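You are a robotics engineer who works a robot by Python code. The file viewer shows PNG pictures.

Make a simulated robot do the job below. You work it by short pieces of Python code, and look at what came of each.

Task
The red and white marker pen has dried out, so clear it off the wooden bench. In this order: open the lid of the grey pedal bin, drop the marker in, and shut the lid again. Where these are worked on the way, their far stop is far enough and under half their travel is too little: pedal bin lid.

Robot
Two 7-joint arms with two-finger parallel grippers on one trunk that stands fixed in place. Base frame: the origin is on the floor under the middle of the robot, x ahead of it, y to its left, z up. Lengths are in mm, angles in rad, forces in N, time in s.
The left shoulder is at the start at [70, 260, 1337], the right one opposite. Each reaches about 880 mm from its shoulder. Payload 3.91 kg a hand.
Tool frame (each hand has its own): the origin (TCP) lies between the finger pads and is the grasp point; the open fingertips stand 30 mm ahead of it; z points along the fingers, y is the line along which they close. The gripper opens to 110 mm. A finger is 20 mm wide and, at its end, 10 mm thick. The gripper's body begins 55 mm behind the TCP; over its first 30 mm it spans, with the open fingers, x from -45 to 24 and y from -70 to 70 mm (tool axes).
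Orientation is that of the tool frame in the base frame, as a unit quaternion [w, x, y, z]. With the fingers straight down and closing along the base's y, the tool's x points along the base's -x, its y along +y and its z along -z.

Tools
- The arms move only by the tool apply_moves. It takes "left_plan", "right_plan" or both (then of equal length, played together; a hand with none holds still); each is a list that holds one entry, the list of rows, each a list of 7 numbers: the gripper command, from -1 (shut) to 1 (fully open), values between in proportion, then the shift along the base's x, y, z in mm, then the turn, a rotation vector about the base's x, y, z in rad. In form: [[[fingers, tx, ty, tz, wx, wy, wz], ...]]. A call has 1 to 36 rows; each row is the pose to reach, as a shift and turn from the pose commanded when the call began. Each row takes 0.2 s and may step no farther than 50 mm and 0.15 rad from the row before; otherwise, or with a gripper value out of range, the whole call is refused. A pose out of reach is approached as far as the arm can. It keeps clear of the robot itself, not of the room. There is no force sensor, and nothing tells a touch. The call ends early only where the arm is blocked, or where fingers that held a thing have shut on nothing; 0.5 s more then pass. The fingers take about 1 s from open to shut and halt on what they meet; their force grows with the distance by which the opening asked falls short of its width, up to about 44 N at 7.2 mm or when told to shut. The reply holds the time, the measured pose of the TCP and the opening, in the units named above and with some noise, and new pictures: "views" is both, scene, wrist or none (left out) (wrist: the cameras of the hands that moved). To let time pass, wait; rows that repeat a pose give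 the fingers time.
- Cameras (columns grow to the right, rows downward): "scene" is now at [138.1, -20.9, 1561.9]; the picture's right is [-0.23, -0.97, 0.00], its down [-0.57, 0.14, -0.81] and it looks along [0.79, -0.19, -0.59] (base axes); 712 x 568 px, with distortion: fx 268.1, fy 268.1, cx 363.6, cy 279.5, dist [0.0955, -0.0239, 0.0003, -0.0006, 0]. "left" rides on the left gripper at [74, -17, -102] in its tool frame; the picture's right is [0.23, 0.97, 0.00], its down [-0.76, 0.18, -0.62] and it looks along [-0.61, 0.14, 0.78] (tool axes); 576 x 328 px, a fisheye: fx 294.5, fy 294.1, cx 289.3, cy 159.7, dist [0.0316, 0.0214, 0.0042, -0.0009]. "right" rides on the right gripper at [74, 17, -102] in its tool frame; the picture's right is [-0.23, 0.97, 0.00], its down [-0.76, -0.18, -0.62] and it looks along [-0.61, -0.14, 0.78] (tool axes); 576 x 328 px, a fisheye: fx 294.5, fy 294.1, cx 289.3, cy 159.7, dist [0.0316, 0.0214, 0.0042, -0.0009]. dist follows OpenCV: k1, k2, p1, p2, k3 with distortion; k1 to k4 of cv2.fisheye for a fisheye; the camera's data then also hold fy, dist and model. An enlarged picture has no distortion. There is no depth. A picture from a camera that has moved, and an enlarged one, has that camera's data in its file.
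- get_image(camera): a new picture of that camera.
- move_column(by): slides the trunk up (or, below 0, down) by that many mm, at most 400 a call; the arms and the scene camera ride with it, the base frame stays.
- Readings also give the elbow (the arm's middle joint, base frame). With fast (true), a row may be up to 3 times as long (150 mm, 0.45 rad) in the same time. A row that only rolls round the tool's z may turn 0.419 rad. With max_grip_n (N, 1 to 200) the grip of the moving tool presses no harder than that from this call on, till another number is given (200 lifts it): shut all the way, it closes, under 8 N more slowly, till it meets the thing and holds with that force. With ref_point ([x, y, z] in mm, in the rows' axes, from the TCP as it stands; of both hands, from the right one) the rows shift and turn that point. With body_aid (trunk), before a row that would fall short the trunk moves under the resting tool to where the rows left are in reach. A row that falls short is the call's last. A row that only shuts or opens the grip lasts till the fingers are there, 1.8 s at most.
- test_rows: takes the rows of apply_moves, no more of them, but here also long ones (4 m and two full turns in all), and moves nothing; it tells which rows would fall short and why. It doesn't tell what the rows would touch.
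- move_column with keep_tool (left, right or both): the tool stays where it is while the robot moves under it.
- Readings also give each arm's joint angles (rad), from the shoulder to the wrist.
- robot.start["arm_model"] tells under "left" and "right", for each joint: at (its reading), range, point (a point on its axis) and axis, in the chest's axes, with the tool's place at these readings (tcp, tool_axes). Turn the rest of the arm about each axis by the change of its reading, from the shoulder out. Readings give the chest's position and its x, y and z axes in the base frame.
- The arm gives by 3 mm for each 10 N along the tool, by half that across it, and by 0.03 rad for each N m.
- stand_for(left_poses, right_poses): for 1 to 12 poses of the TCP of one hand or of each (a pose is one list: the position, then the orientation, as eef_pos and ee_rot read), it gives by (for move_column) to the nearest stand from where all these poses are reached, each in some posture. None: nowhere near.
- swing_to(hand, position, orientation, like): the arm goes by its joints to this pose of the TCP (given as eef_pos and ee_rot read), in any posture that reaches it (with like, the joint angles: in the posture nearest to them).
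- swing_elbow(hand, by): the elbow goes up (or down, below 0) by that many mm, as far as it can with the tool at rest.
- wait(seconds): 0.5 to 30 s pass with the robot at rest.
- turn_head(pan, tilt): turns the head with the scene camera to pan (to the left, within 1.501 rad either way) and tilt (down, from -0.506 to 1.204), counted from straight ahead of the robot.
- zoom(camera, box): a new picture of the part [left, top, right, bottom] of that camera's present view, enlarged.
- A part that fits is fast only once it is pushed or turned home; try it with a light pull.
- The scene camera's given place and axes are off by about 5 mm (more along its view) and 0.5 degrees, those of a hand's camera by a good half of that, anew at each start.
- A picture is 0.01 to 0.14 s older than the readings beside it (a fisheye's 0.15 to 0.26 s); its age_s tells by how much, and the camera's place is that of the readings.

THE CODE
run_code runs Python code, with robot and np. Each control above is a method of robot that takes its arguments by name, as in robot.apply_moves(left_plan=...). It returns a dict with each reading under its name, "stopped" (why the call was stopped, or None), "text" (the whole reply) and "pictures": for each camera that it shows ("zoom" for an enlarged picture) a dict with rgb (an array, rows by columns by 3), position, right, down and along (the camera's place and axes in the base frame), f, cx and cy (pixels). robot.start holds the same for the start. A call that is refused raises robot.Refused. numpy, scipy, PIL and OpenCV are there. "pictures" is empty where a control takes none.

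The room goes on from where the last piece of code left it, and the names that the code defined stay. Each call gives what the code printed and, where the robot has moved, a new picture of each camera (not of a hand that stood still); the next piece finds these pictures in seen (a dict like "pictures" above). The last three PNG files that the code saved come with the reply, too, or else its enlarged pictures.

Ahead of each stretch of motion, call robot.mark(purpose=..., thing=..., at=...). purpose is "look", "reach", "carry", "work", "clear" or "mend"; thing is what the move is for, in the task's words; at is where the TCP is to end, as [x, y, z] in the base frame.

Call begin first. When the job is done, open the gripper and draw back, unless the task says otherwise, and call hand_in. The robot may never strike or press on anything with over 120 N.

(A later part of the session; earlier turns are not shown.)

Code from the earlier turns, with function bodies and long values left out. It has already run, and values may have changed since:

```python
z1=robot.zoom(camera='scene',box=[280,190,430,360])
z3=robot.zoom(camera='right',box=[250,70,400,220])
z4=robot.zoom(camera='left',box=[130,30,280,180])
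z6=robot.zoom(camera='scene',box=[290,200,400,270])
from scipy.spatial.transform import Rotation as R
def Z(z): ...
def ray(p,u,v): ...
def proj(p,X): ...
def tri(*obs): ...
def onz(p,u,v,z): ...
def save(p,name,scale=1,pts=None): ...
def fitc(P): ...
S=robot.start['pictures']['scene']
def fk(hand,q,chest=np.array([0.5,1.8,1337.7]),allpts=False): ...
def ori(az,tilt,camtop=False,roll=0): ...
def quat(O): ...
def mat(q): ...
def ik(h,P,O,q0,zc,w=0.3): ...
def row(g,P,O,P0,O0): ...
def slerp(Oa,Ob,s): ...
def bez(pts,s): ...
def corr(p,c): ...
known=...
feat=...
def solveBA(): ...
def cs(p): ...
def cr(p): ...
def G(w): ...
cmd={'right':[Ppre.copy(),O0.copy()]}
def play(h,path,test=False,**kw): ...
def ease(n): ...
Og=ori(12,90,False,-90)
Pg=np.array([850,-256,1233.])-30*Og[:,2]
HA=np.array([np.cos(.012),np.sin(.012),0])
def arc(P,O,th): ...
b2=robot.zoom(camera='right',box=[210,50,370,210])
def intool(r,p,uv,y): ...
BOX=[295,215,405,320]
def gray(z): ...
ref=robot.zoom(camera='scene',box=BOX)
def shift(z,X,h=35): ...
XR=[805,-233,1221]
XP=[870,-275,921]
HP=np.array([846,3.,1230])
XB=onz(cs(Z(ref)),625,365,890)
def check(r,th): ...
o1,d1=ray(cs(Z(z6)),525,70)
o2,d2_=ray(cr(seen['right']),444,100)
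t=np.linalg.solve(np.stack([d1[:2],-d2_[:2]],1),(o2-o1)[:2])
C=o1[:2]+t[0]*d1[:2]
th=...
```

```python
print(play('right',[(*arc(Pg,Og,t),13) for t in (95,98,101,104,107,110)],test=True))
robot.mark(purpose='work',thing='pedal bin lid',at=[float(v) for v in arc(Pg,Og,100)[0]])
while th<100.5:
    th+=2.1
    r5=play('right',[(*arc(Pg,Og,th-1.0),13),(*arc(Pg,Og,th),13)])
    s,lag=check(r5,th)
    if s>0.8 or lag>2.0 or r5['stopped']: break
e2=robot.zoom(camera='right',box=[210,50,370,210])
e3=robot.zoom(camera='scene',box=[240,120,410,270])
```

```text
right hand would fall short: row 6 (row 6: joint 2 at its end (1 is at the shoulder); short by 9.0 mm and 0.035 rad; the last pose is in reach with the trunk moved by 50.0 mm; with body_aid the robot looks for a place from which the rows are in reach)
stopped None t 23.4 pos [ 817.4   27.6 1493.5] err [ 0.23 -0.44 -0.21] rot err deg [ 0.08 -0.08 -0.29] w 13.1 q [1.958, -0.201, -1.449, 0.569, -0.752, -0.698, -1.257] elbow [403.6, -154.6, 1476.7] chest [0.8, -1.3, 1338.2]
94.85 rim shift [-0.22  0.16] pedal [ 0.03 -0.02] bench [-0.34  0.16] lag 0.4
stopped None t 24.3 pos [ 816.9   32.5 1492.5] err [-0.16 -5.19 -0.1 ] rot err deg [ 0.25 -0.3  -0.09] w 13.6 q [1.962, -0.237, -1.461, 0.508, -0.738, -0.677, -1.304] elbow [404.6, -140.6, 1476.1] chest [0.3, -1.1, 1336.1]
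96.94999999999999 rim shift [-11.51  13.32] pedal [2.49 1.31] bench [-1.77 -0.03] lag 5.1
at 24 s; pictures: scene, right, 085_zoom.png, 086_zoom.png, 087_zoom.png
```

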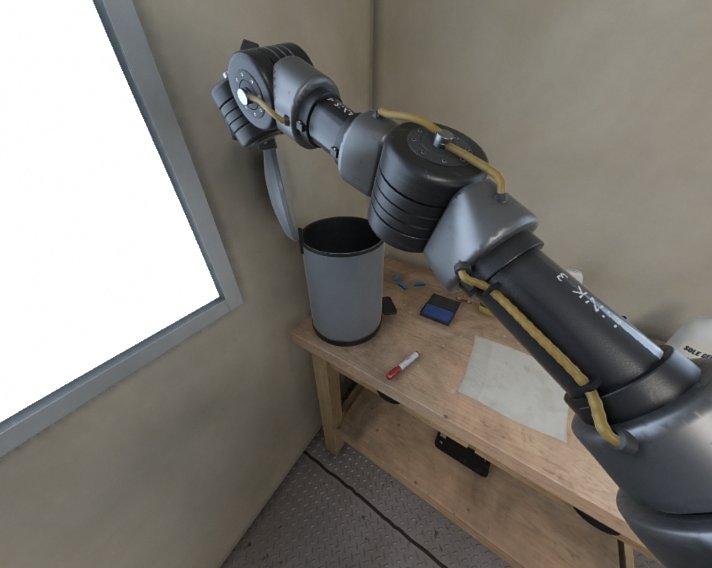

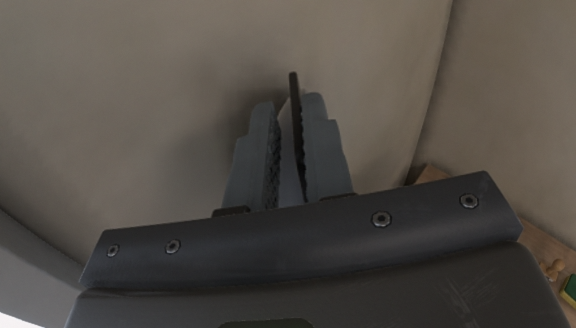

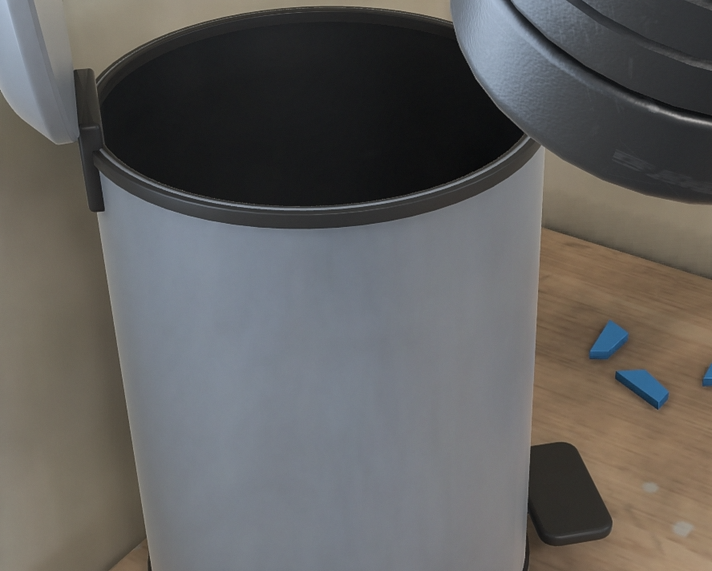

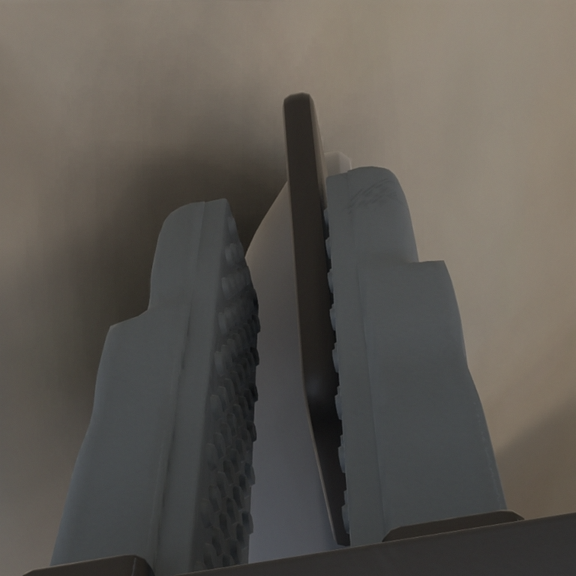

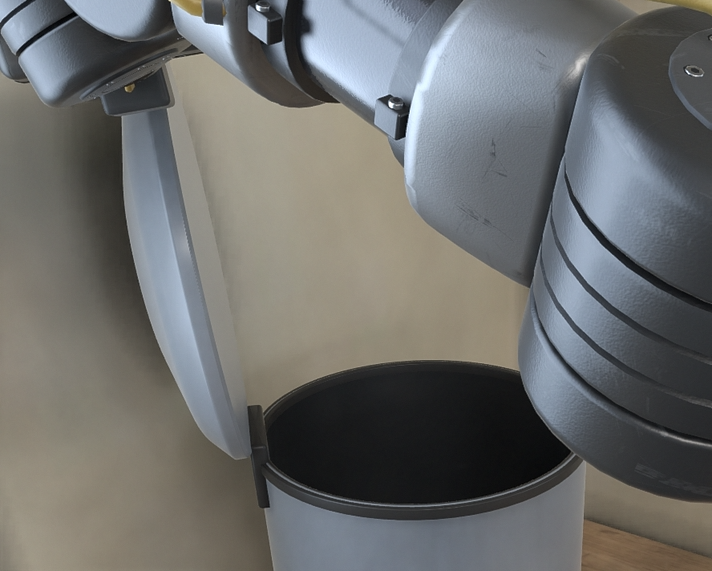

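```python
Po,Oo=arc(Pg,Og,94.5)
robot.mark(purpose='clear',thing='pedal bin lid',at=[float(v) for v in Po-70*Oo[:,2]])
r6=play('right',[(*arc(Pg,Og,95.3),36),(Po,Oo,36),(Po-4*Oo[:,2],Oo,36),(Po-12*Oo[:,2],Oo,36)])
g1=robot.zoom(camera='scene',box=[280,190,430,360])
g2=robot.zoom(camera='right',box=[210,50,370,210])
g3=robot.zoom(camera='scene',box=[375,340,435,390])
```

```text
stopped None t 25.6 pos [ 806.2   26.  1496.2] err [ 0.78 -0.48 -0.01] rot err deg [-0.09 -0.08 -0.15] w 35.4 q [1.965, -0.155, -1.435, 0.682, -0.81, -0.749, -1.194] elbow [407.7, -169.7, 1482.2] chest [0.9, 0.0, 1336.3]
at 26 s; pictures: scene, right, 090_zoom.png, 091_zoom.png, 092_zoom.png
```

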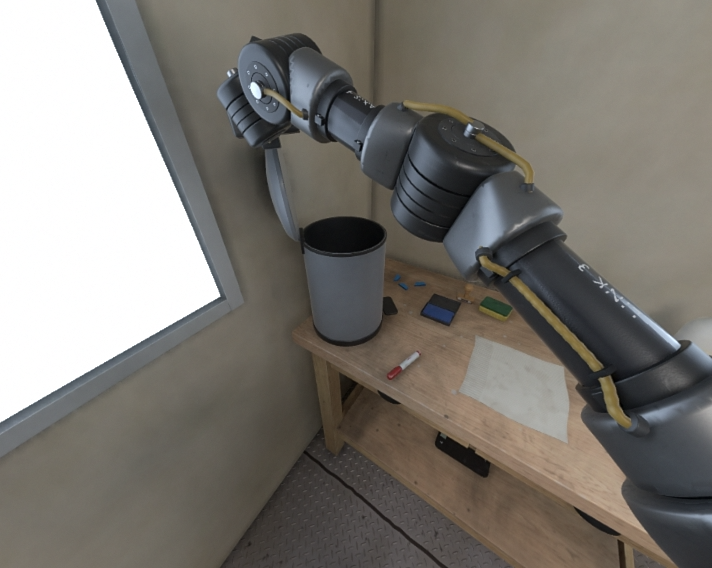

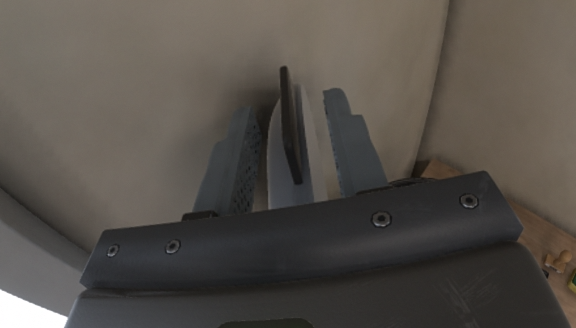

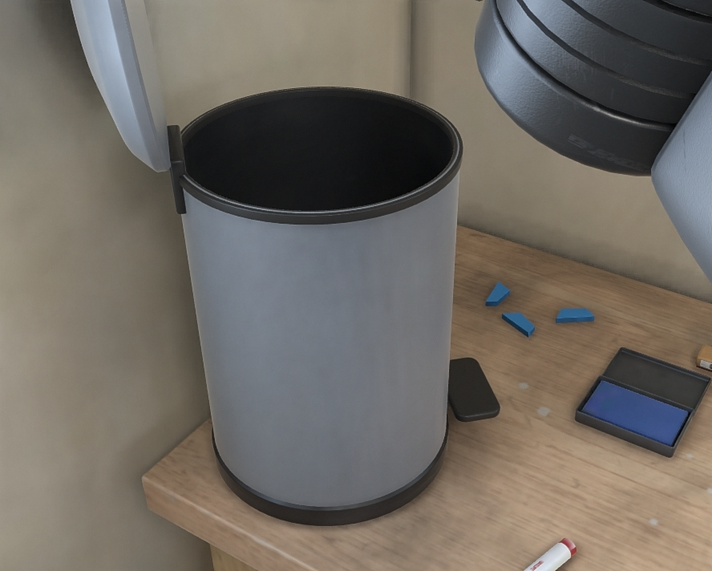

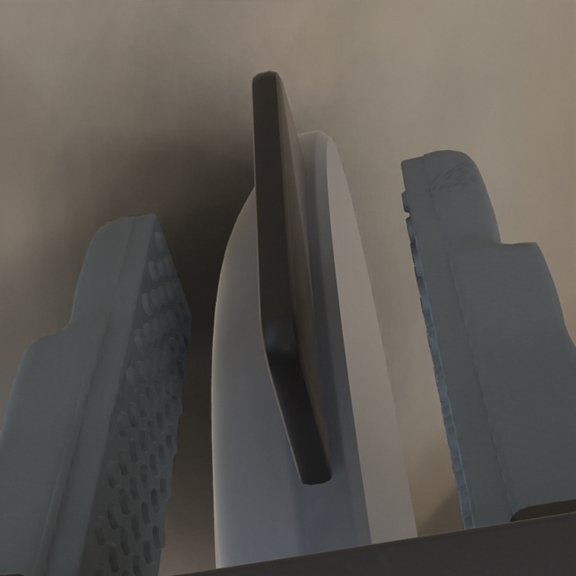

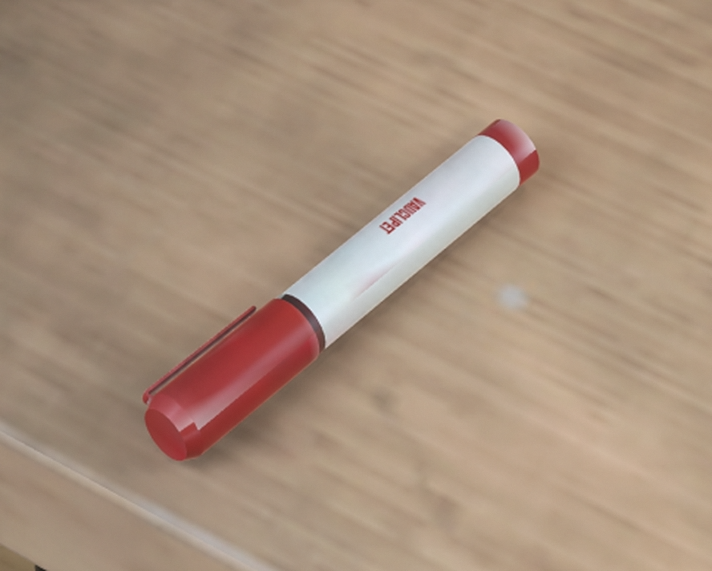

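```python
ZB=885
A=onz(cs(Z(g3)),165,434,ZB+10);B=onz(cs(Z(g3)),518,145,ZB+9);print(A,B,np.linalg.norm(B-A),np.degrees(np.arctan2(*(B-A)[1::-1])))
print(onz(cr(Z(z3)),188,90,ZB+10),onz(cr(Z(z3)),70,184,ZB+9))
print('dia',np.linalg.norm(np.array([382,212])-[422,262])/Z(g3)['f']*((A+B)/2-Z(g3)['position'])@Z(g3)['along'])
M=(A+B)/2+(A-B)/np.linalg.norm(A-B)*1;azm=np.degrees(np.arctan2(*(B-A)[1::-1]))
BC=np.array([843.,-120.5])
def handpts(w):
    pts=[[x,y,z] for x in(-10,10) for y in(-w/2-12,w/2+12) for z in(30,-10,-50)]
    pts+=[[x,y,z] for x in(-25,25) for y in(-72,-35,0,35,72) for z in(-55,-110)]
    pts+=[[-47,y,z] for y in(-22,22) for z in(-55,-100)]+[[x,y,z] for x in(50,100) for y in(-15,50) for z in(-80,-135)]
    pts+=[[45*np.cos(a),45*np.sin(a),z] for a in np.arange(0,6.28,.785) for z in(-150,-230)]
    return np.array(pts,float)
def clear(P,O,w):
    X=P+handpts(w)@O.T;d=np.linalg.norm(X[:,:2]-BC,axis=1)-124;h=X[:,2]-1227
    cb=np.where((d<0)&(h<0),np.maximum(d,h),np.hypot(np.maximum(d,0),np.maximum(h,0))).min()
    Y=(X-HP)@R.from_rotvec(np.radians(95)*HA).as_matrix().T+HP
    d=np.linalg.norm(Y[:,:2]-[844,-117.5],axis=1)-123;h=np.abs(Y[:,2]-1240)-15
    return round(cb),round(np.hypot(np.maximum(d,0),np.maximum(h,0)).min())
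Om=ori(azm,0,True);Pm=np.array([M[0],M[1],ZB+32.]);Pa=Pm+[0,0,70]
P1,O1=cmd['right']
def sm(s,a,b): t=np.clip((s-a)/(b-a),0,1);return t*t*(3-2*t)
def bylen(ctrl,n):
    u=np.linspace(0,1,400);C=np.array([bez(ctrl,s) for s in u]);L=np.r_[0,np.cumsum(np.linalg.norm(np.diff(C,axis=0),axis=1))]
    return [(bez(ctrl,np.interp(s*L[-1],L,u)),s) for s in ease(n)],L[-1]
pp,L=bylen([P1,P1-230*O1[:,2],Pa+[-30,0,280],Pa],26)
path=[(p,slerp(O1,Om,np.clip((s-.06)/.9,0,1)),36+14*sm(s,.1,.3)) for p,s in pp]
print(L,R.from_matrix(Om@O1.T).magnitude())
q=np.array(r6['right_joint angles'])
for p,o,w in path:
    q,e,el=ik('right',p,o,q,1337.7);print(p,clear(p,o,w),q,round(e),el)
print(play('right',path+[(Pm,Om,50)],test=True))
```

```text
[ 575.82 -190.19  895.  ] [ 641.04 -309.04  894.  ] 135.57783214801157 -61.2420370718842
[ 578.32 -190.68  895.  ] [ 641.76 -309.4   894.  ]
dia 16.48335834977019
715.3857762223544 1.7268897865504775
[ 802.39   26.47 1496.8 ] (239, 11) [ 1.97 -0.14 -1.43  0.71 -0.83 -0.76 -1.18] 0 [ 410.31 -173.81 1484.31]
[ 793.56   26.26 1498.31] (241, 13) [ 1.97 -0.12 -1.41  0.77 -0.87 -0.79 -1.14] 0 [ 411.04 -180.96 1486.55]
[ 779.39   25.28 1500.1 ] (245, 17) [ 1.97 -0.1  -1.39  0.86 -0.93 -0.84 -1.08] 0 [ 412.   -191.19 1489.29]
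[ 760.4    22.61 1501.08] (249, 23) [ 1.97 -0.07 -1.35  0.95 -1.04 -0.89 -1.  ] 0 [ 412.81 -201.62 1491.71]
[ 737.53   17.03 1499.72] (255, 31) [ 1.98 -0.07 -1.27  0.99 -1.22 -0.94 -0.85] 0 [ 410.79 -200.84 1495.84]
[ 712.42    7.35 1494.22] (250, 40) [ 1.99 -0.08 -1.21  1.04 -1.44 -0.95 -0.65] 0 [ 408.43 -199.68 1500.42]
[ 687.43   -6.99 1483.15] (238, 48) [ 2.17 -0.05 -1.56  1.19 -1.47 -0.6  -0.28] 0 [ 379.89 -206.82 1551.6 ]
[ 664.74  -25.43 1466.18] (221, 55) [ 2.27 -0.03 -1.72  1.33 -1.47 -0.42 -0.06] 0 [ 361.54 -216.28 1577.84]
[ 645.56  -46.73 1443.97] (201, 65) [ 2.32  0.   -1.8   1.46 -1.47 -0.3   0.11] 0 [ 351.83 -229.05 1590.95]
[ 630.08  -69.62 1417.54] (181, 80) [ 2.34  0.04 -1.85  1.57 -1.47 -0.21  0.24] 0 [ 349.27 -244.6  1595.07]
[ 618.02  -93.06 1387.85] (161, 99) [ 2.33  0.09 -1.87  1.66 -1.47 -0.16  0.35] 0 [ 352.57 -262.39 1591.78]
[ 608.95 -116.25 1355.67] (135, 121) [ 2.3   0.14 -1.89  1.72 -1.47 -0.12  0.43] 0 [ 360.25 -281.89 1581.88]
[ 602.44 -138.57 1321.67] (112, 136) [ 2.25  0.19 -1.9   1.77 -1.46 -0.09  0.49] 0 [ 370.38 -302.36 1566.31]
[ 598.09 -159.5  1286.47] (92, 146) [ 2.19  0.25 -1.91  1.79 -1.45 -0.07  0.54] 0 [ 380.47 -322.46 1547.29]
[ 595.55 -178.63 1250.64] (85, 161) [ 2.13  0.3  -1.92  1.8  -1.43 -0.05  0.56] 0 [ 389.72 -341.38 1525.61]
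[ 594.47 -195.6  1214.75] (90, 178) [ 2.07  0.34 -1.94  1.78 -1.4  -0.03  0.57] 0 [ 397.71 -358.21 1502.21]
[ 594.58 -210.18 1179.38] (85, 187) [ 2.    0.38 -1.96  1.74 -1.37 -0.01  0.56] 0 [ 404.33 -372.13 1478.08]
[ 595.57 -222.21 1145.14] (80, 197) [ 1.93  0.41 -1.97  1.69 -1.33  0.01  0.55] 0 [ 409.79 -382.5  1454.11]
[ 597.18 -231.68 1112.68] (78, 209) [ 1.87  0.43 -1.98  1.62 -1.3   0.04  0.52] 0 [ 414.42 -389.05 1431.06]
[ 599.18 -238.69 1082.62] (77, 221) [ 1.81  0.43 -1.99  1.55 -1.26  0.07  0.5 ] 0 [ 418.49 -391.87 1409.47]
[ 601.32 -243.47 1055.61] (76, 234) [ 1.75  0.43 -2.    1.47 -1.23  0.11  0.47] 0 [ 422.13 -391.43 1389.82]
[ 603.4  -246.41 1032.28] (76, 239) [ 1.71  0.42 -2.01  1.39 -1.21  0.15  0.45] 0 [ 425.33 -388.52 1372.54]
[ 605.24 -247.95 1013.22] (75, 242) [ 1.67  0.41 -2.02  1.32 -1.19  0.18  0.43] 0 [ 427.91 -384.43 1358.37]
[ 606.69 -248.57  998.98] (74, 245) [ 1.64  0.4  -2.03  1.3  -1.17  0.17  0.41] 0 [ 429.25 -381.76 1349.04]
[ 607.62 -248.73  990.08] (74, 247) [ 1.62  0.4  -2.03  1.28 -1.16  0.17  0.41] 0 [ 430.08 -379.74 1343.14]
[ 607.95 -248.74  987.  ] (73, 248) [ 1.62  0.4  -2.04  1.28 -1.15  0.17  0.4 ] 0 [ 430.36 -378.97 1341.08]
every row is in reach
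at 26 s; pictures: scene
```

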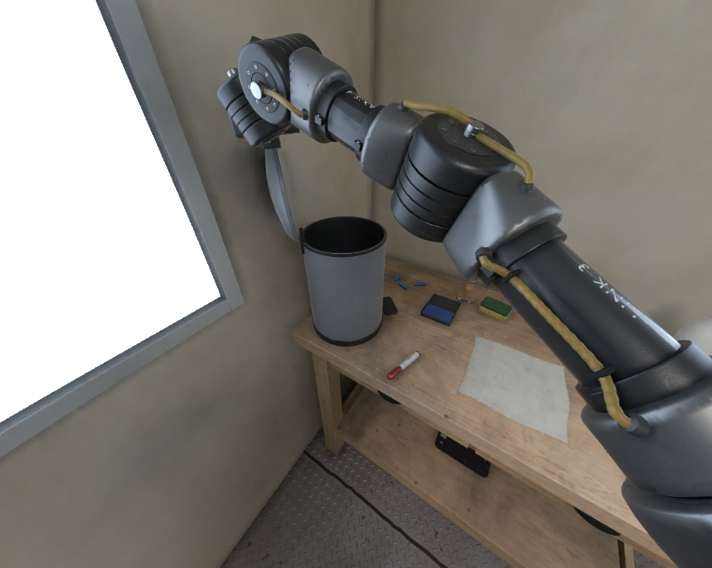

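```python
path=[(p,slerp(O1,Om,np.clip((s-.08)/.9,0,1)**1.35),36+14*sm(s,.1,.3)) for p,s in pp]
q=np.array(r6['right_joint angles']);qq=[]
for p,o,w in path:
    q,e,el=ik('right',p,o,q,1337.7);qq.append(q)
def steps(path):
    Ps=[cmd['right'][0]]+[p[0] for p in path];Os=[cmd['right'][1]]+[p[1] for p in path]
    return max(np.linalg.norm(a-b) for a,b in zip(Ps,Ps[1:])),max(R.from_matrix(a@b.T).magnitude() for a,b in zip(Os,Os[1:]))
t=play('right',path+[(Pm,Om,50)],test=True)
print(np.min(qq,0),np.max(qq,0),min(clear(*p)[0] for p in path),steps(path),t)
if t.startswith('every'):
    robot.mark(purpose='reach',thing='red and white marker pen',at=[float(v) for v in Pm])
    r7=play('right',path)
    h1=robot.zoom(camera='right',box=[200,10,400,210])
    h2=robot.zoom(camera='scene',box=[365,300,455,390])
```

```text
[ 1.62 -0.14 -2.03  0.71 -1.47 -0.99 -1.18] [ 2.32  0.44 -1.25  1.93 -0.83  0.17  0.59] 73 (np.float64(41.18358452536808), 0.12199247590271892) every row is in reach
stopped None t 31.1 pos [ 608.  -248.9  986.8] err [ 0.05 -0.16 -0.2 ] rot err deg [-0.22 -0.14 -0.1 ] w 49.8 q [1.674, 0.365, -2.169, 1.3, -1.051, 0.234, 0.468] elbow [433.8, -368.8, 1358.0] chest [1.1, -0.4, 1336.1]
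at 31 s; pictures: scene, right, 098_zoom.png, 099_zoom.png
```

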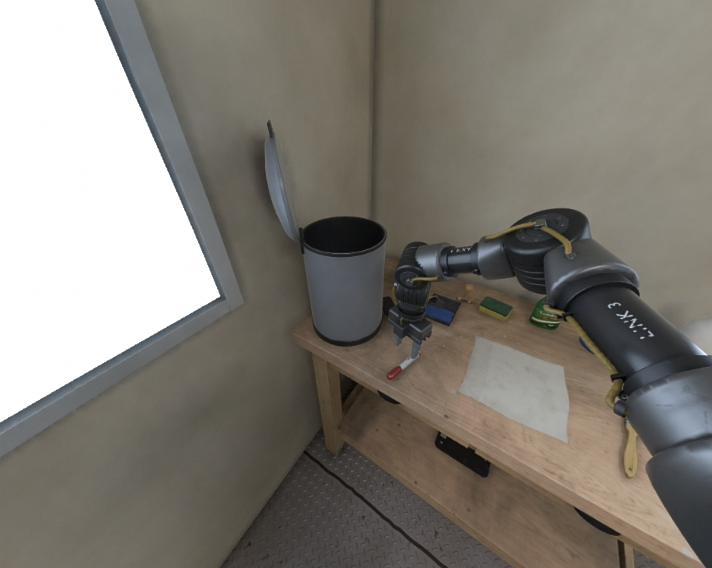

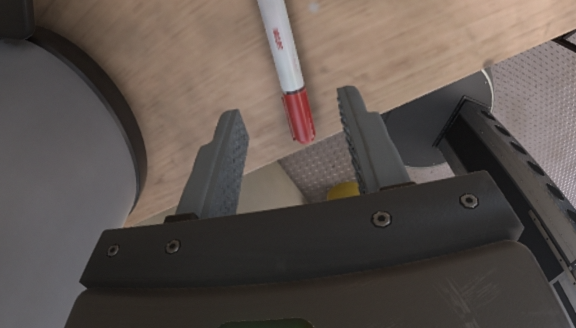

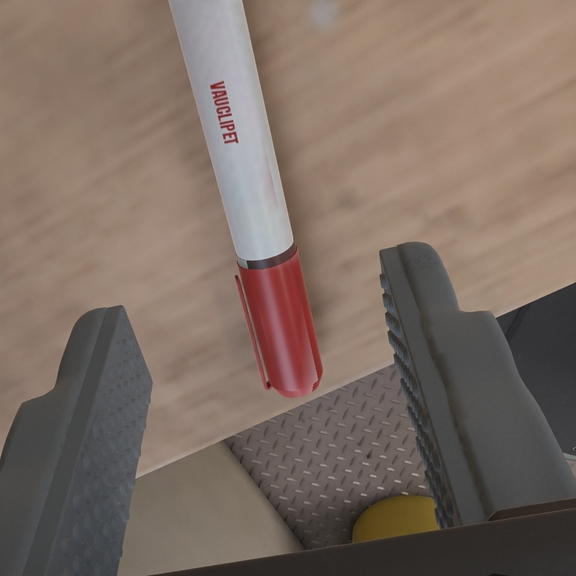

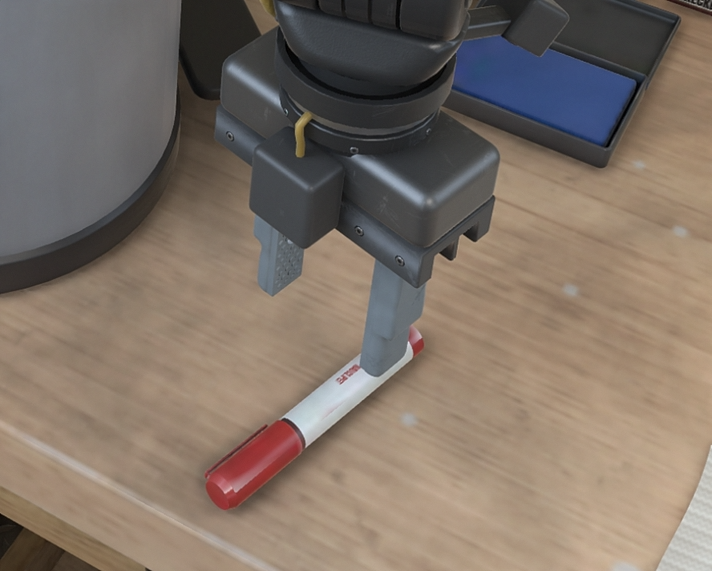

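```python
Pr=np.array(r7['right_eef_pos']);Or=mat(r7['right_ee_rot'])
tips7=np.array([Pr+Or@np.array([x,y,30]) for y in (-24.9,24.9) for x in (10,-10)])
print(proj(cs(Z(h2)),tips7),proj(cr(Z(h1)),tips7))
known+=[('scene',Z(h2),(302,273),tips7[0],1.),('scene',Z(h2),(273,296),tips7[1],1.)]
feat['spot']+=[('right',Z(h1),(323,14)),('scene',Z(h2),(408,419))]
feat['text']=[('right',Z(h1),(224,113)),('scene',Z(g3),(402,216)),('right',Z(z3),(111,158)),('left',Z(z4),(149,169))]
CC,BIN,PT=solveBA()
zc=PT['text'][2]-8
e=[onz(cr(Z(h1)),*uv,zc) for uv in [(168,0),(241,0),(237,255),(293,240)]];print(np.array(e))
a,b=(e[0]+e[1])/2,(e[2]+e[3])/2;u=(a-b)/np.linalg.norm(a-b);print(np.degrees(np.arctan2(u[1],u[0])),'dia',np.cross(e[0]-e[1],u)[2],'off',np.cross(u,M-b)[2],'cap end',onz(cr(Z(h1)),296,389,zc))
```

```text
[[304.42 279.2 ]
 [274.37 302.01]
 [389.47 345.27]
 [359.42 369.96]] [[116.   304.42]
 [147.88 385.93]
 [368.01 250.82]
 [381.33 340.4 ]]
cost 14.484438573327877 190
[[-2.8  -2.04 -5.64  0.56 -0.44 -0.56]
 [ 1.93 -0.53 -0.39 -0.06 -0.2  -0.09]
 [ 0.24  0.25  0.79 -0.08  0.07  0.02]]
bin [ 844.95 -116.64  122.34 1217.02  124.38  881.09  123.7 ] [1.36 0.79 0.54 0.43 1.37 1.54 1.28]
mid [ 597.73 -233.29  895.67] [ 9.27  4.91 16.94]
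spot [ 602.79 -294.17  880.93] [0.64 0.6  1.51]
corner [825.98  79.97 878.16] [14.1   3.55 17.23]
spot2 [ 830.56 -356.45  881.09] [2.06 1.44 1.62]
spot3 [ 875.76 -348.84  881.09] [2.19 1.48 1.62]
pedal1 [ 809.12 -288.5   919.42] [5.26 2.31 5.92]
tab1 [ 815.01 -259.72 1235.05] [1.59 1.07 0.75]
tab2 [ 879.72 -260.31 1235.07] [1.99 1.1  0.82]
cap [ 580.95 -192.08  884.71] [ 8.96  4.16 17.25]
tail [ 639.28 -309.32  895.39] [10.18  6.43 17.01]
text [ 621.53 -269.44  896.41] [0.66 0.65 1.81]
[[ 639.63 -288.56  888.41]
 [ 623.22 -293.15  888.41]
 [ 607.91 -231.31  888.41]
 [ 593.86 -239.96  888.41]]
-61.05392542778748 dia -16.577849717389416 off -0.15917861866817606 cap end [ 577.67 -191.53  888.41]
at 31 s; pictures: none, as the robot has not moved
```

```python
Pm=np.array([608.7,-249.8,914.8])
robot.mark(purpose='reach',thing='red and white marker pen',at=[float(v) for v in Pm])
path=[(Pa+(Pm-Pa)*s,Om,50-16*min(1,s*2)) for s in ease(6)]+[(Pm,Om,0)]
r8=play('right',path,max_grip_n=20)
i1=robot.zoom(camera='scene',box=[370,325,450,390])
```

```text
stopped None t 34.2 pos [ 610.  -249.   914.4] err [ 1.3  0.8 -0.4] rot err deg [-0.2   0.12 -0.1 ] w 15.6 q [1.517, 0.325, -2.168, 1.15, -0.986, 0.19, 0.396] elbow [434.8, -355.0, 1299.2] chest [0.1, 1.3, 1338.9]
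at 34 s; pictures: scene, right, 102_zoom.png
```

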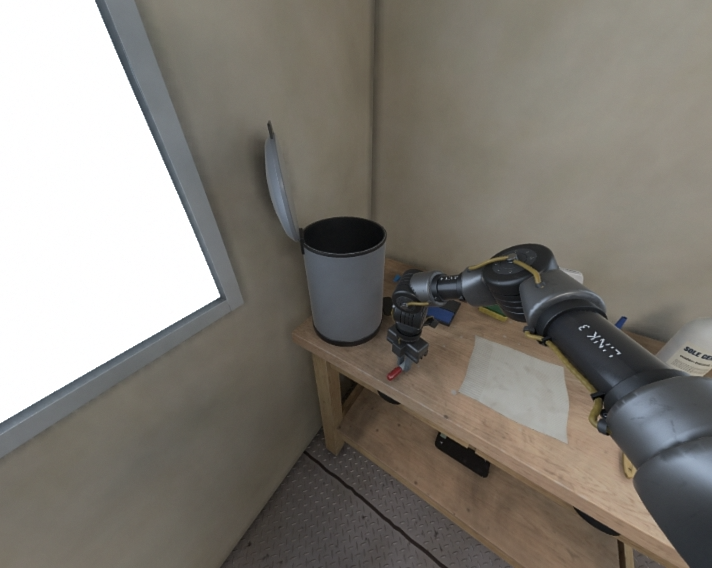

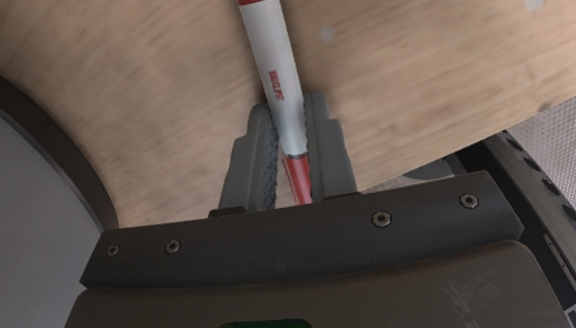

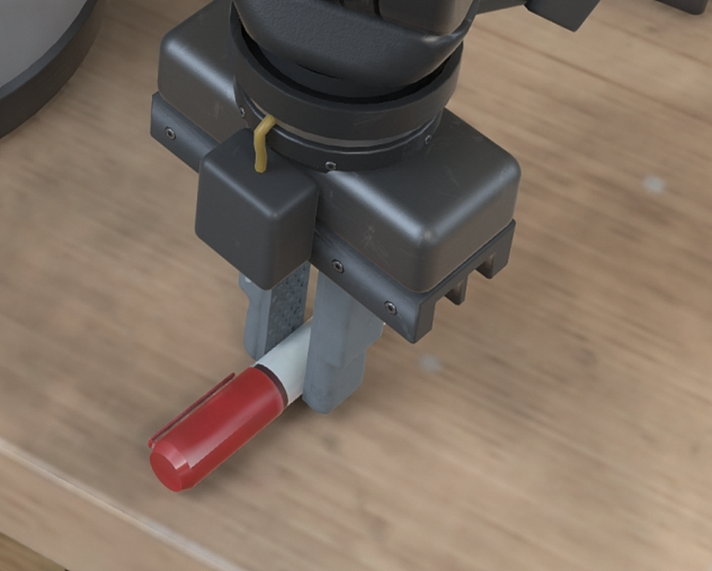

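```python
def clear2(P,O,w,marker=True):
    pts=handpts(w)
    if marker: pts=np.r_[pts,[[x,0,z] for x in(-70,-35,35,70) for z in(14,35)]]
    X=P+pts@O.T;d=np.abs(np.linalg.norm(X[:,:2]-BC,axis=1)-118)-6;h=X[:,2]-1227
    cb=np.hypot(np.maximum(d,0),np.maximum(h,0)).min()
    Y=(X-HP+[0,3,0])@R.from_rotvec(np.radians(95)*HA).as_matrix().T+HP
    d=np.linalg.norm(Y[:,:2]-[844,-117.5],axis=1)-123;h=np.abs(Y[:,2]-1240)-15
    return round(cb),round(np.hypot(np.maximum(d,0),np.maximum(h,0)).min())
Od=ori(3,40,True);Pd=np.array([838,-124,1236.])-24*Od[:,2]
pp,L=bylen([Pm,Pm+[-5,0,250],[600,-215,1400],[760,-130,1390],Pd],25)
path=[(p,slerp(Om,Od,sm(s,.06,.95)),0) for p,s in pp]
q=np.array(r8['right_joint angles'])
for p,o,w in path:
    q,e,el=ik('right',p,o,q,1337.7);print(p,clear2(p,o,16),q,round(e))
t=play('right',path,test=True);print(L,steps(path),t)
if t.startswith('every') and min(min(clear2(p,o,16)) for p,o,w in path)>=28:
    robot.mark(purpose='carry',thing='red and white marker pen',at=[float(v) for v in Pd])
    r9=play('right',path)
    j1=robot.zoom(camera='scene',box=[270,150,420,280])
```

```text
[ 608.64 -249.8   917.75] (73, 270) [ 1.53  0.34 -2.16  1.17 -0.99  0.19  0.4 ] 0
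[ 608.47 -249.77  926.27] (73, 267) [ 1.54  0.34 -2.16  1.19 -1.    0.19  0.41] 0
[ 608.21 -249.67  939.87] (74, 261) [ 1.57  0.35 -2.15  1.22 -1.02  0.19  0.42] 0
[ 607.9  -249.4   958.08] (74, 255) [ 1.6   0.37 -2.14  1.25 -1.04  0.2   0.43] 0
[ 607.59 -248.87  980.4 ] (74, 248) [ 1.65  0.38 -2.13  1.29 -1.07  0.2   0.44] 0
[ 607.4  -247.95 1006.35] (73, 241) [ 1.7   0.39 -2.12  1.34 -1.1   0.2   0.45] 0
[ 607.48 -246.53 1035.43] (72, 235) [ 1.76  0.4  -2.11  1.4  -1.13  0.2   0.44] 0
[ 608.03 -244.44 1067.13] (70, 225) [ 1.82  0.41 -2.11  1.45 -1.16  0.2   0.43] 0
[ 609.34 -241.53 1100.94] (68, 211) [ 1.89  0.41 -2.1   1.51 -1.18  0.19  0.4 ] 0
[ 611.77 -237.63 1136.3 ] (66, 199) [ 1.96  0.41 -2.09  1.56 -1.2   0.18  0.35] 0
[ 615.75 -232.53 1172.59] (66, 191) [ 2.03  0.4  -2.09  1.59 -1.21  0.17  0.28] 0
[ 621.86 -225.98 1209.1 ] (80, 185) [ 2.1   0.39 -2.08  1.61 -1.22  0.16  0.2 ] 0
[ 630.87 -217.71 1244.88] (70, 173) [ 2.16  0.38 -2.08  1.61 -1.21  0.15  0.1 ] 0
[ 643.77 -207.36 1278.6 ] (68, 158) [ 2.21  0.36 -2.08  1.58 -1.2   0.15 -0.01] 0
[ 661.78 -194.65 1308.06] (73, 142) [ 2.24  0.32 -2.08  1.51 -1.17  0.15 -0.14] 0
[ 685.71 -179.72 1329.6 ] (75, 124) [ 2.25  0.27 -2.1   1.41 -1.12  0.16 -0.26] 0
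[ 714.1  -164.1  1338.96] (62, 104) [ 2.23  0.21 -2.12  1.29 -1.07  0.18 -0.38] 0
[ 742.39 -150.43 1335.55] (40, 87) [ 2.19  0.16 -2.15  1.16 -1.    0.19 -0.47] 0
[ 766.75 -140.19 1323.55] (25, 74) [ 2.14  0.11 -2.19  1.05 -0.95  0.21 -0.53] 0
[ 786.04 -133.26 1307.68] (24, 66) [ 2.09  0.07 -2.21  0.96 -0.9   0.22 -0.58] 0
[ 800.5  -128.96 1291.24] (26, 61) [ 2.04  0.03 -2.24  0.88 -0.87  0.24 -0.6 ] 0
[ 810.76 -126.56 1276.4 ] (35, 57) [ 2.    0.01 -2.26  0.81 -0.84  0.25 -0.62] 0
[ 817.51 -125.39 1264.65] (42, 55) [ 1.97 -0.01 -2.27  0.76 -0.83  0.26 -0.63] 0
[ 821.34 -124.92 1257.05] (45, 54) [ 1.95 -0.02 -2.28  0.73 -0.82  0.27 -0.63] 0
[ 822.59 -124.81 1254.39] (43, 54) [ 1.94 -0.02 -2.28  0.73 -0.81  0.27 -0.64] 0
630.9602242909812 (np.float64(37.819195513670664), 0.1312527514424043) every row is in reach
at 34 s; pictures: scene
```

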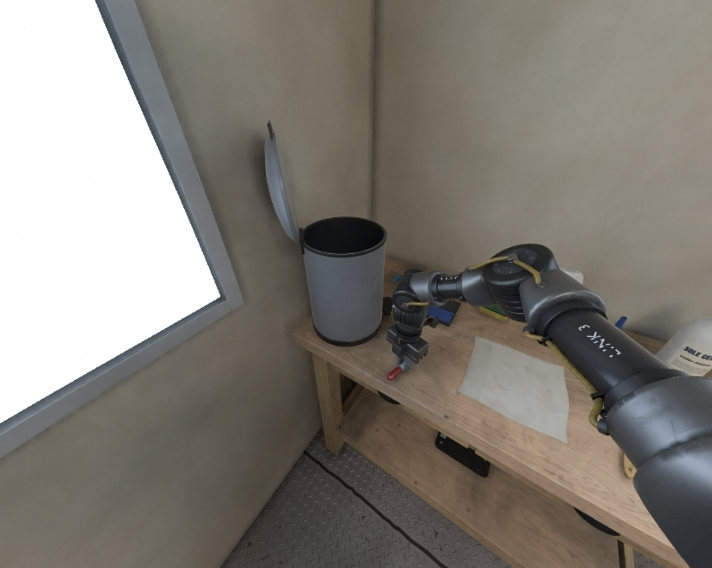

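```python
pp,L=bylen([Pm,Pm+[-5,0,250],[600,-215,1400],[795,-128,1405],Pd],25)
path=[(p,slerp(Om,Od,sm(s,.06,.95)),0) for p,s in pp]
t=play('right',path,test=True);c=min(min(clear2(p,o,16)) for p,o,w in path);print(L,steps(path),t,c)
if t.startswith('every') and c>=28:
    robot.mark(purpose='carry',thing='red and white marker pen',at=[float(v) for v in Pd])
    r9=play('right',path)
    j1=robot.zoom(camera='scene',box=[270,150,420,280])
```

```text
639.9067964037563 (np.float64(38.353527283969456), 0.1312527514424043) every row is in reach 35
stopped None t 39.6 pos [ 823.8 -125.4 1252.6] err [ 1.21 -0.59 -1.79] rot err deg [-0.12  0.12  0.01] w 15.6 q [1.934, -0.031, -2.265, 0.698, -0.831, 0.269, -0.661] elbow [431.0, -222.3, 1450.2] chest [0.5, -0.2, 1336.9]
at 40 s; pictures: scene, right, 108_zoom.png
```

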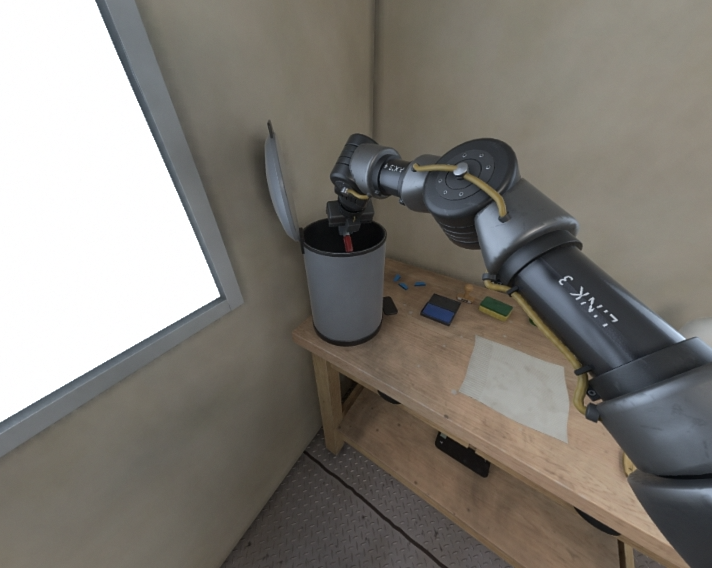

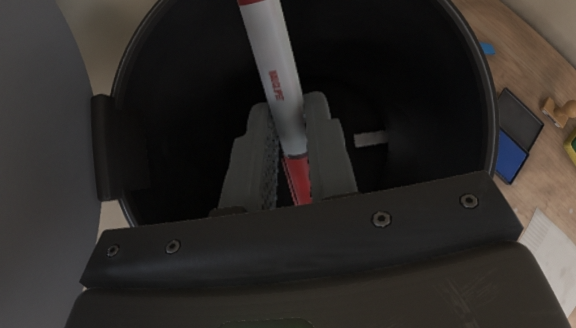

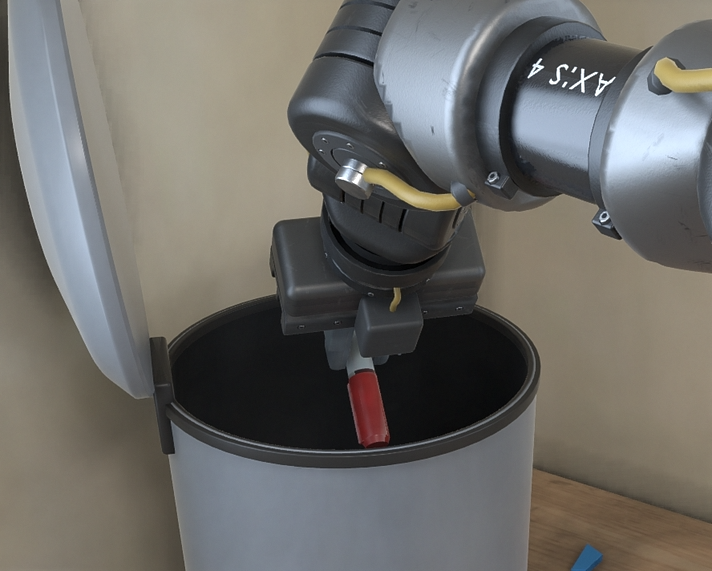

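```python
robot.mark(purpose='clear',thing='red and white marker pen',at=[float(v) for v in Pd])
r10=play('right',[(Pd,Od,56)])
k1=robot.zoom(camera='right',box=[220,50,400,230])
```

```text
stopped None t 40.4 pos [ 823.4 -126.1 1254.4] err [ 0.81 -1.29  0.01] rot err deg [-0.12  0.12  0.01] w 55.6 q [1.934, -0.033, -2.265, 0.693, -0.831, 0.272, -0.663] elbow [431.0, -222.3, 1450.2] chest [0.6, -0.3, 1336.9]
at 40 s; pictures: scene, right, 111_zoom.png
```

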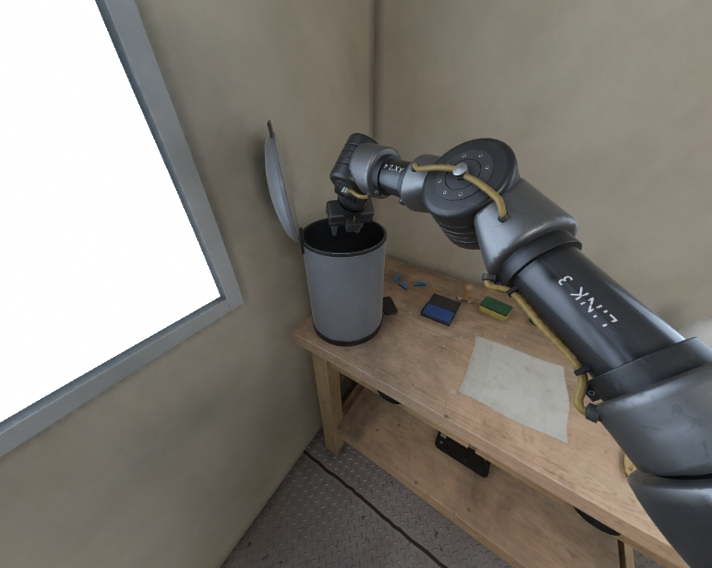

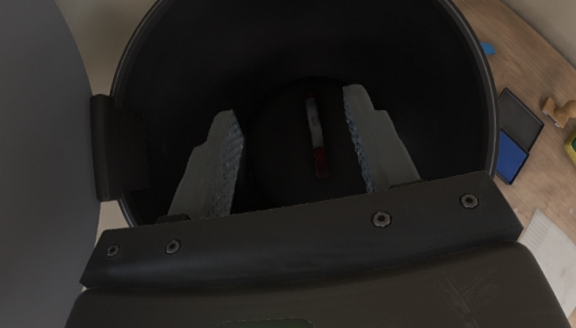

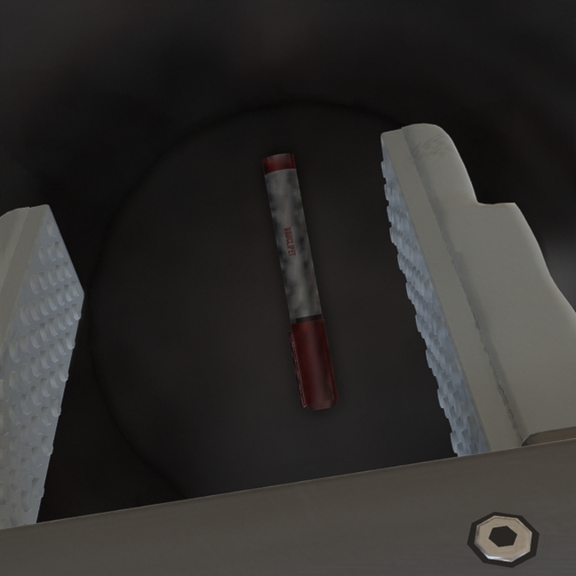

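```python
HP=np.array([845,0.,1230]);Pg2=Pg+[-1,-3,0]
l1=robot.zoom(camera='scene',box=[245,110,300,155])
tab=np.array([arc(np.array([x,y,1233.]),np.eye(3),95)[0] for x in(812,880) for y in(-264.5,-240)])
save(cs(Z(l1)),'tab.png',1,tab);print(tab,proj(cs(Z(l1)),tab))
Pt,Ot=arc(Pg2,Og,95)
pp,L=bylen([Pd,Pd+[-45,0,150],Pt-190*Ot[:,2]+[0,0,-25],Pt-130*Ot[:,2],Pt],19)
path=[(p,slerp(Od,Ot,sm(s,.03,.75)),56 if s<.88 else 30) for p,s in pp]
for p,o,w in path: print(p,w,clear2(p,o,w,False))
print(L,steps(path),play('right',path+[(*arc(Pg2,Og,t),13) for t in (80,60,40,20,0)],test=True))
```

```text
[[ 808.52   25.57 1492.82]
 [ 808.84   23.44 1468.41]
 [ 876.51   26.46 1493.63]
 [ 876.83   24.32 1469.23]] [[343.18 199.58]
 [384.68 367.39]
 [354.61 145.63]
 [392.37 300.63]]
[ 821.59 -124.78 1257.66] 56 (45, 51)
[ 818.52 -124.41 1266.95] 56 (53, 52)
[ 813.14 -123.   1281.32] 56 (66, 51)
[ 805.21 -119.76 1299.68] 56 (76, 49)
[ 794.7  -114.04 1320.92] 56 (84, 45)
[ 781.82 -105.52 1343.97] 56 (97, 38)
[ 767.09  -94.15 1367.97] 56 (116, 29)
[ 751.18  -80.13 1392.26] 56 (139, 38)
[ 734.97  -63.73 1416.37] 56 (165, 29)
[ 719.6   -45.23 1440.02] 56 (193, 13)
[ 706.94  -24.75 1463.09] 56 (221, 23)
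[ 701.72   -2.27 1485.32] 56 (246, 43)
[ 717.07   16.85 1500.77] 56 (259, 48)
[ 743.68   23.54 1503.32] 56 (255, 40)
[ 767.92   25.36 1501.52] 30 (248, 26)
[ 787.99   25.77 1498.73] 30 (243, 18)
[ 803.18   25.79 1496.13] 30 (238, 14)
[ 812.8    25.75 1494.31] 30 (236, 13)
[ 816.16   25.73 1493.64] 30 (235, 12)
427.8021842345187 (np.float64(33.73469781677819), 0.10922267556652265) every row is in reach
at 40 s; pictures: scene, tab.png
```

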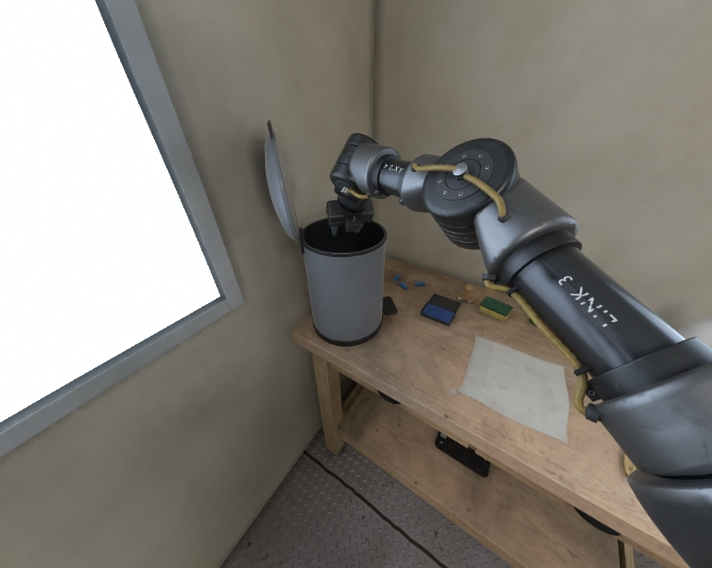

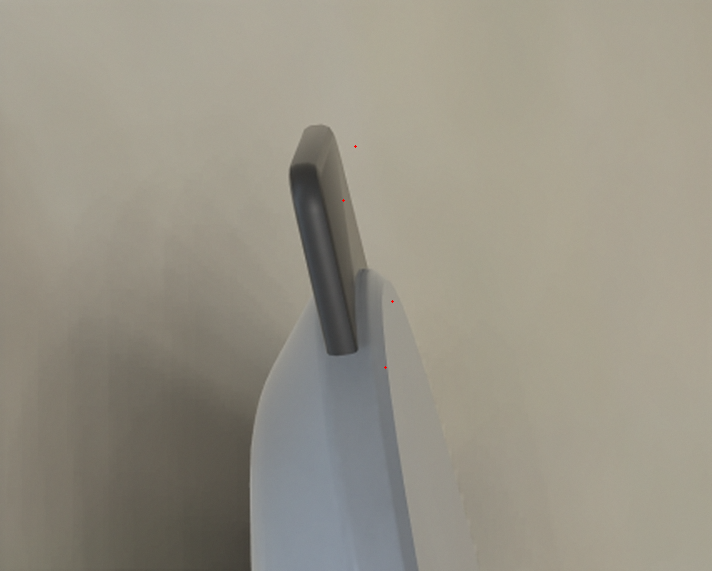

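```python
m1=robot.zoom(camera='scene',box=[280,190,430,360])
Aa,Bb=gray(g1),gray(m1)
for v in (10,40,80,120):
    ga,gb=np.diff(Aa[v,50:140]),np.diff(Bb[v,50:140]);print(v,ga.argmax(),gb.argmax())
print(Z(l1)['f'])
print('near',tri((cs(Z(l1)),303,175),(cr(Z(g2)),282,352)),'far',tri((cs(Z(l1)),318,126),(cr(Z(g2)),264,74)),'root',tri((cs(Z(l1)),342,354),(cr(Z(g2)),317,483)))
for uv,x in (((282,352),809),((264,74),875),((317,483),808)):
    o,d=ray(cr(Z(g2)),*uv);print(o+d*(x-o[0])/d[0])
for uv,x in (((303,175),809),((318,126),875),((342,354),808)):
    o,d=ray(cs(Z(l1)),*uv);print(o+d*(x-o[0])/d[0])
print('closed',)
for uv,x in (((291,385),814),((276,106),880),((331,532),813)):
    o,d=ray(cr(Z(b2)),*uv);print(o+d*(x-o[0])/d[0])
```

```text
10 21 21
40 29 29
80 43 43
120 63 62
3550.0
near (array([ 807.81,   28.02, 1496.34]), [3.0, 3.0]) far (array([ 873.37,   28.98, 1497.  ]), [2.9, 2.9]) root (array([ 804.22,   26.57, 1471.19]), [2.9, 2.9])
[ 809.     25.12 1495.1 ]
[ 875.     26.22 1496.04]
[ 808.     24.08 1466.05]
[ 809.     31.15 1496.38]
[ 875.     31.98 1496.92]
[ 808.     29.77 1470.74]
closed
[ 814.   -266.85 1230.55]
[ 880.   -261.3  1231.02]
[ 813.   -234.09 1232.11]
at 40 s; pictures: 116_zoom.png
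```

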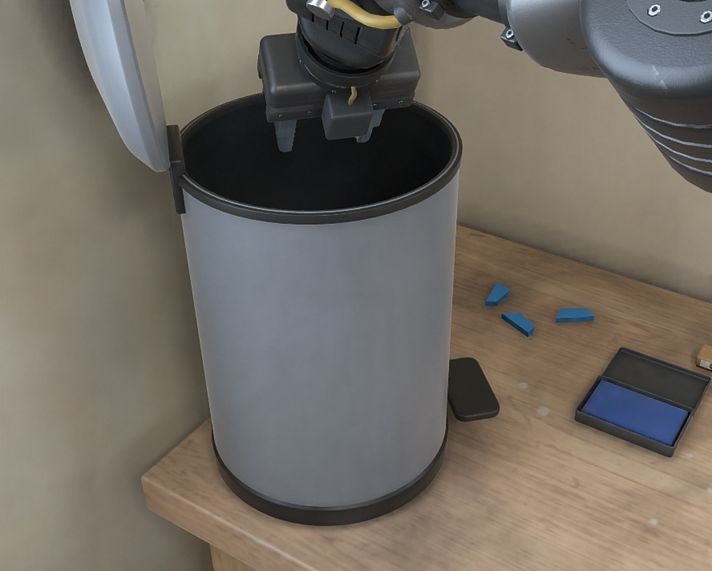

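```python
pp,L=bylen([Pd,Pd+[-45,0,150],np.array([650,-60,1530]),Pt-150*Ot[:,2]+[0,4,8],Pt-110*Ot[:,2],Pt],19)
path=[(p,slerp(Od,Ot,sm(s,.03,.7)),56 if s<.1 else 36) for p,s in pp]
cl=[clear2(p,o,w,False) for p,o,w in path]
for (p,o,w),c in zip(path,cl): print(p,c)
t=play('right',path,test=True);print(L,steps(path),t)
if t.startswith('every') and min(min(c) for c in cl[:14])>=28:
    robot.mark(purpose='reach',thing='pedal bin lid',at=[float(v) for v in Pt])
    r11=play('right',path)
    n2=robot.zoom(camera='right',box=[210,50,370,210])
```

```text
[ 821.52 -124.79 1257.91] (46, 51)
[ 818.25 -124.6  1267.93] (54, 52)
[ 812.59 -123.83 1283.49] (68, 52)
[ 804.32 -121.99 1303.58] (86, 52)
[ 793.4  -118.56 1327.19] (95, 50)
[ 779.98 -113.06 1353.29] (111, 46)
[ 764.48 -105.07 1380.92] (132, 43)
[ 747.54  -94.22 1409.18] (158, 55)
[ 730.09  -80.1  1437.18] (187, 58)
[ 713.4   -62.27 1464.01] (217, 46)
[ 699.69  -39.98 1488.5 ] (245, 50)
[ 694.63  -12.25 1508.11] (268, 64)
[ 711.47   13.22 1514.49] (273, 61)
[ 739.2    22.77 1510.08] (262, 44)
[ 764.7    25.34 1504.55] (252, 30)
[ 786.     25.84 1499.9 ] (244, 21)
[ 802.22   25.82 1496.48] (239, 17)
[ 812.54   25.75 1494.37] (236, 15)
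[ 816.16   25.73 1493.64] (235, 14)
460.3013387740709 (np.float64(36.281855432166), 0.11482911127507298) every row is in reach
stopped None t 44.9 pos [ 816.3   25.3 1491.8] err [ 0.14 -0.43 -1.84] rot err deg [-0.07 -0.08 -0.1 ] w 36.1 q [2.119, -0.29, -2.093, 0.567, -0.798, -0.255, -0.688] elbow [381.8, -126.6, 1511.4] chest [0.7, -0.1, 1337.3]
at 45 s; pictures: scene, right, 119_zoom.png
```

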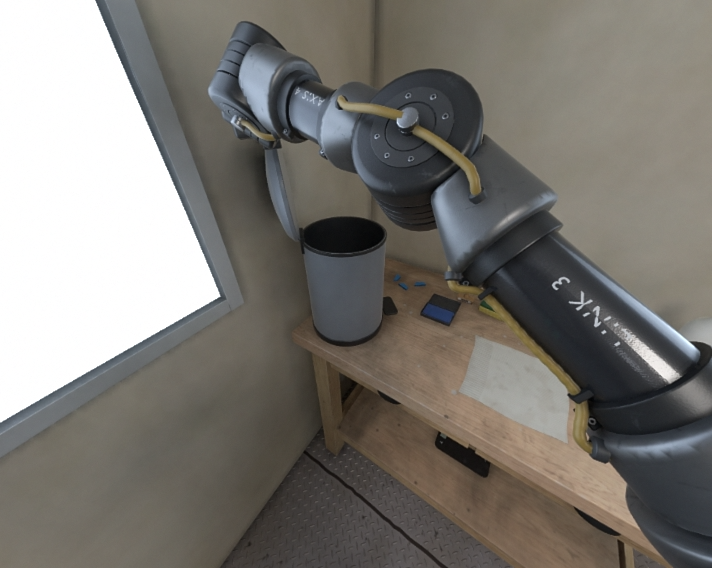

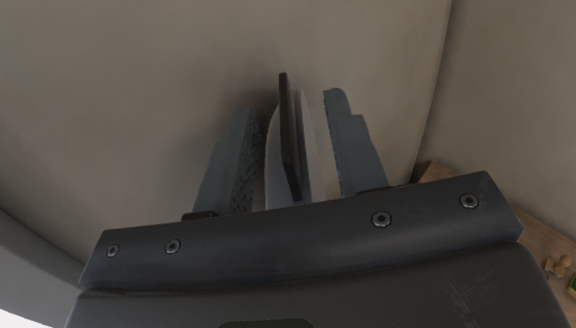

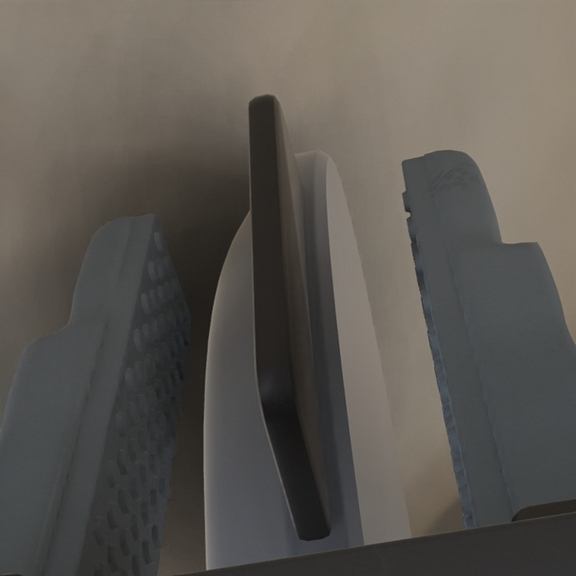

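```python
ths=[95-(95-0.2)*s for s in ease(26)]+[-0.5,-1.1]
ths=[95-96.1*(1-(1-s)**1.25) for s in ease(27)]
path=[(*arc(Pg2,Og,t),13) for t in ths]
t=play('right',path,test=True);print(np.array(ths),steps(path),t)
if t.startswith('every'):
    robot.mark(purpose='work',thing='pedal bin lid',at=[float(v) for v in path[-1][0]])
    r12=play('right',path)
    o1=robot.zoom(camera='scene',box=[355,195,430,255])
    o2=robot.zoom(camera='right',box=[210,50,370,210])
```

```text
[94.52 93.12 90.9  87.93 84.29 80.09 75.4  70.32 64.94 59.34 53.62 47.86 42.13 36.52 31.1  25.95 21.12 16.68 12.67  9.14  6.13  3.65  1.71  0.32
 -0.57 -1.   -1.1 ] (np.float64(26.648845489513747), 0.10063028269052494) every row is in reach
stopped None t 50.4 pos [ 819.3 -266.9 1229.5] err [-0.36 -1.65  1.59] rot err deg [ 0.02 -0.3  -0.23] w 13.5 q [1.452, 0.667, -1.784, 1.342, 0.323, -0.476, -0.017] elbow [384.0, -470.0, 1295.7] chest [-0.1, -1.0, 1338.9]
at 50 s; pictures: scene, right, 123_zoom.png, 124_zoom.png
```

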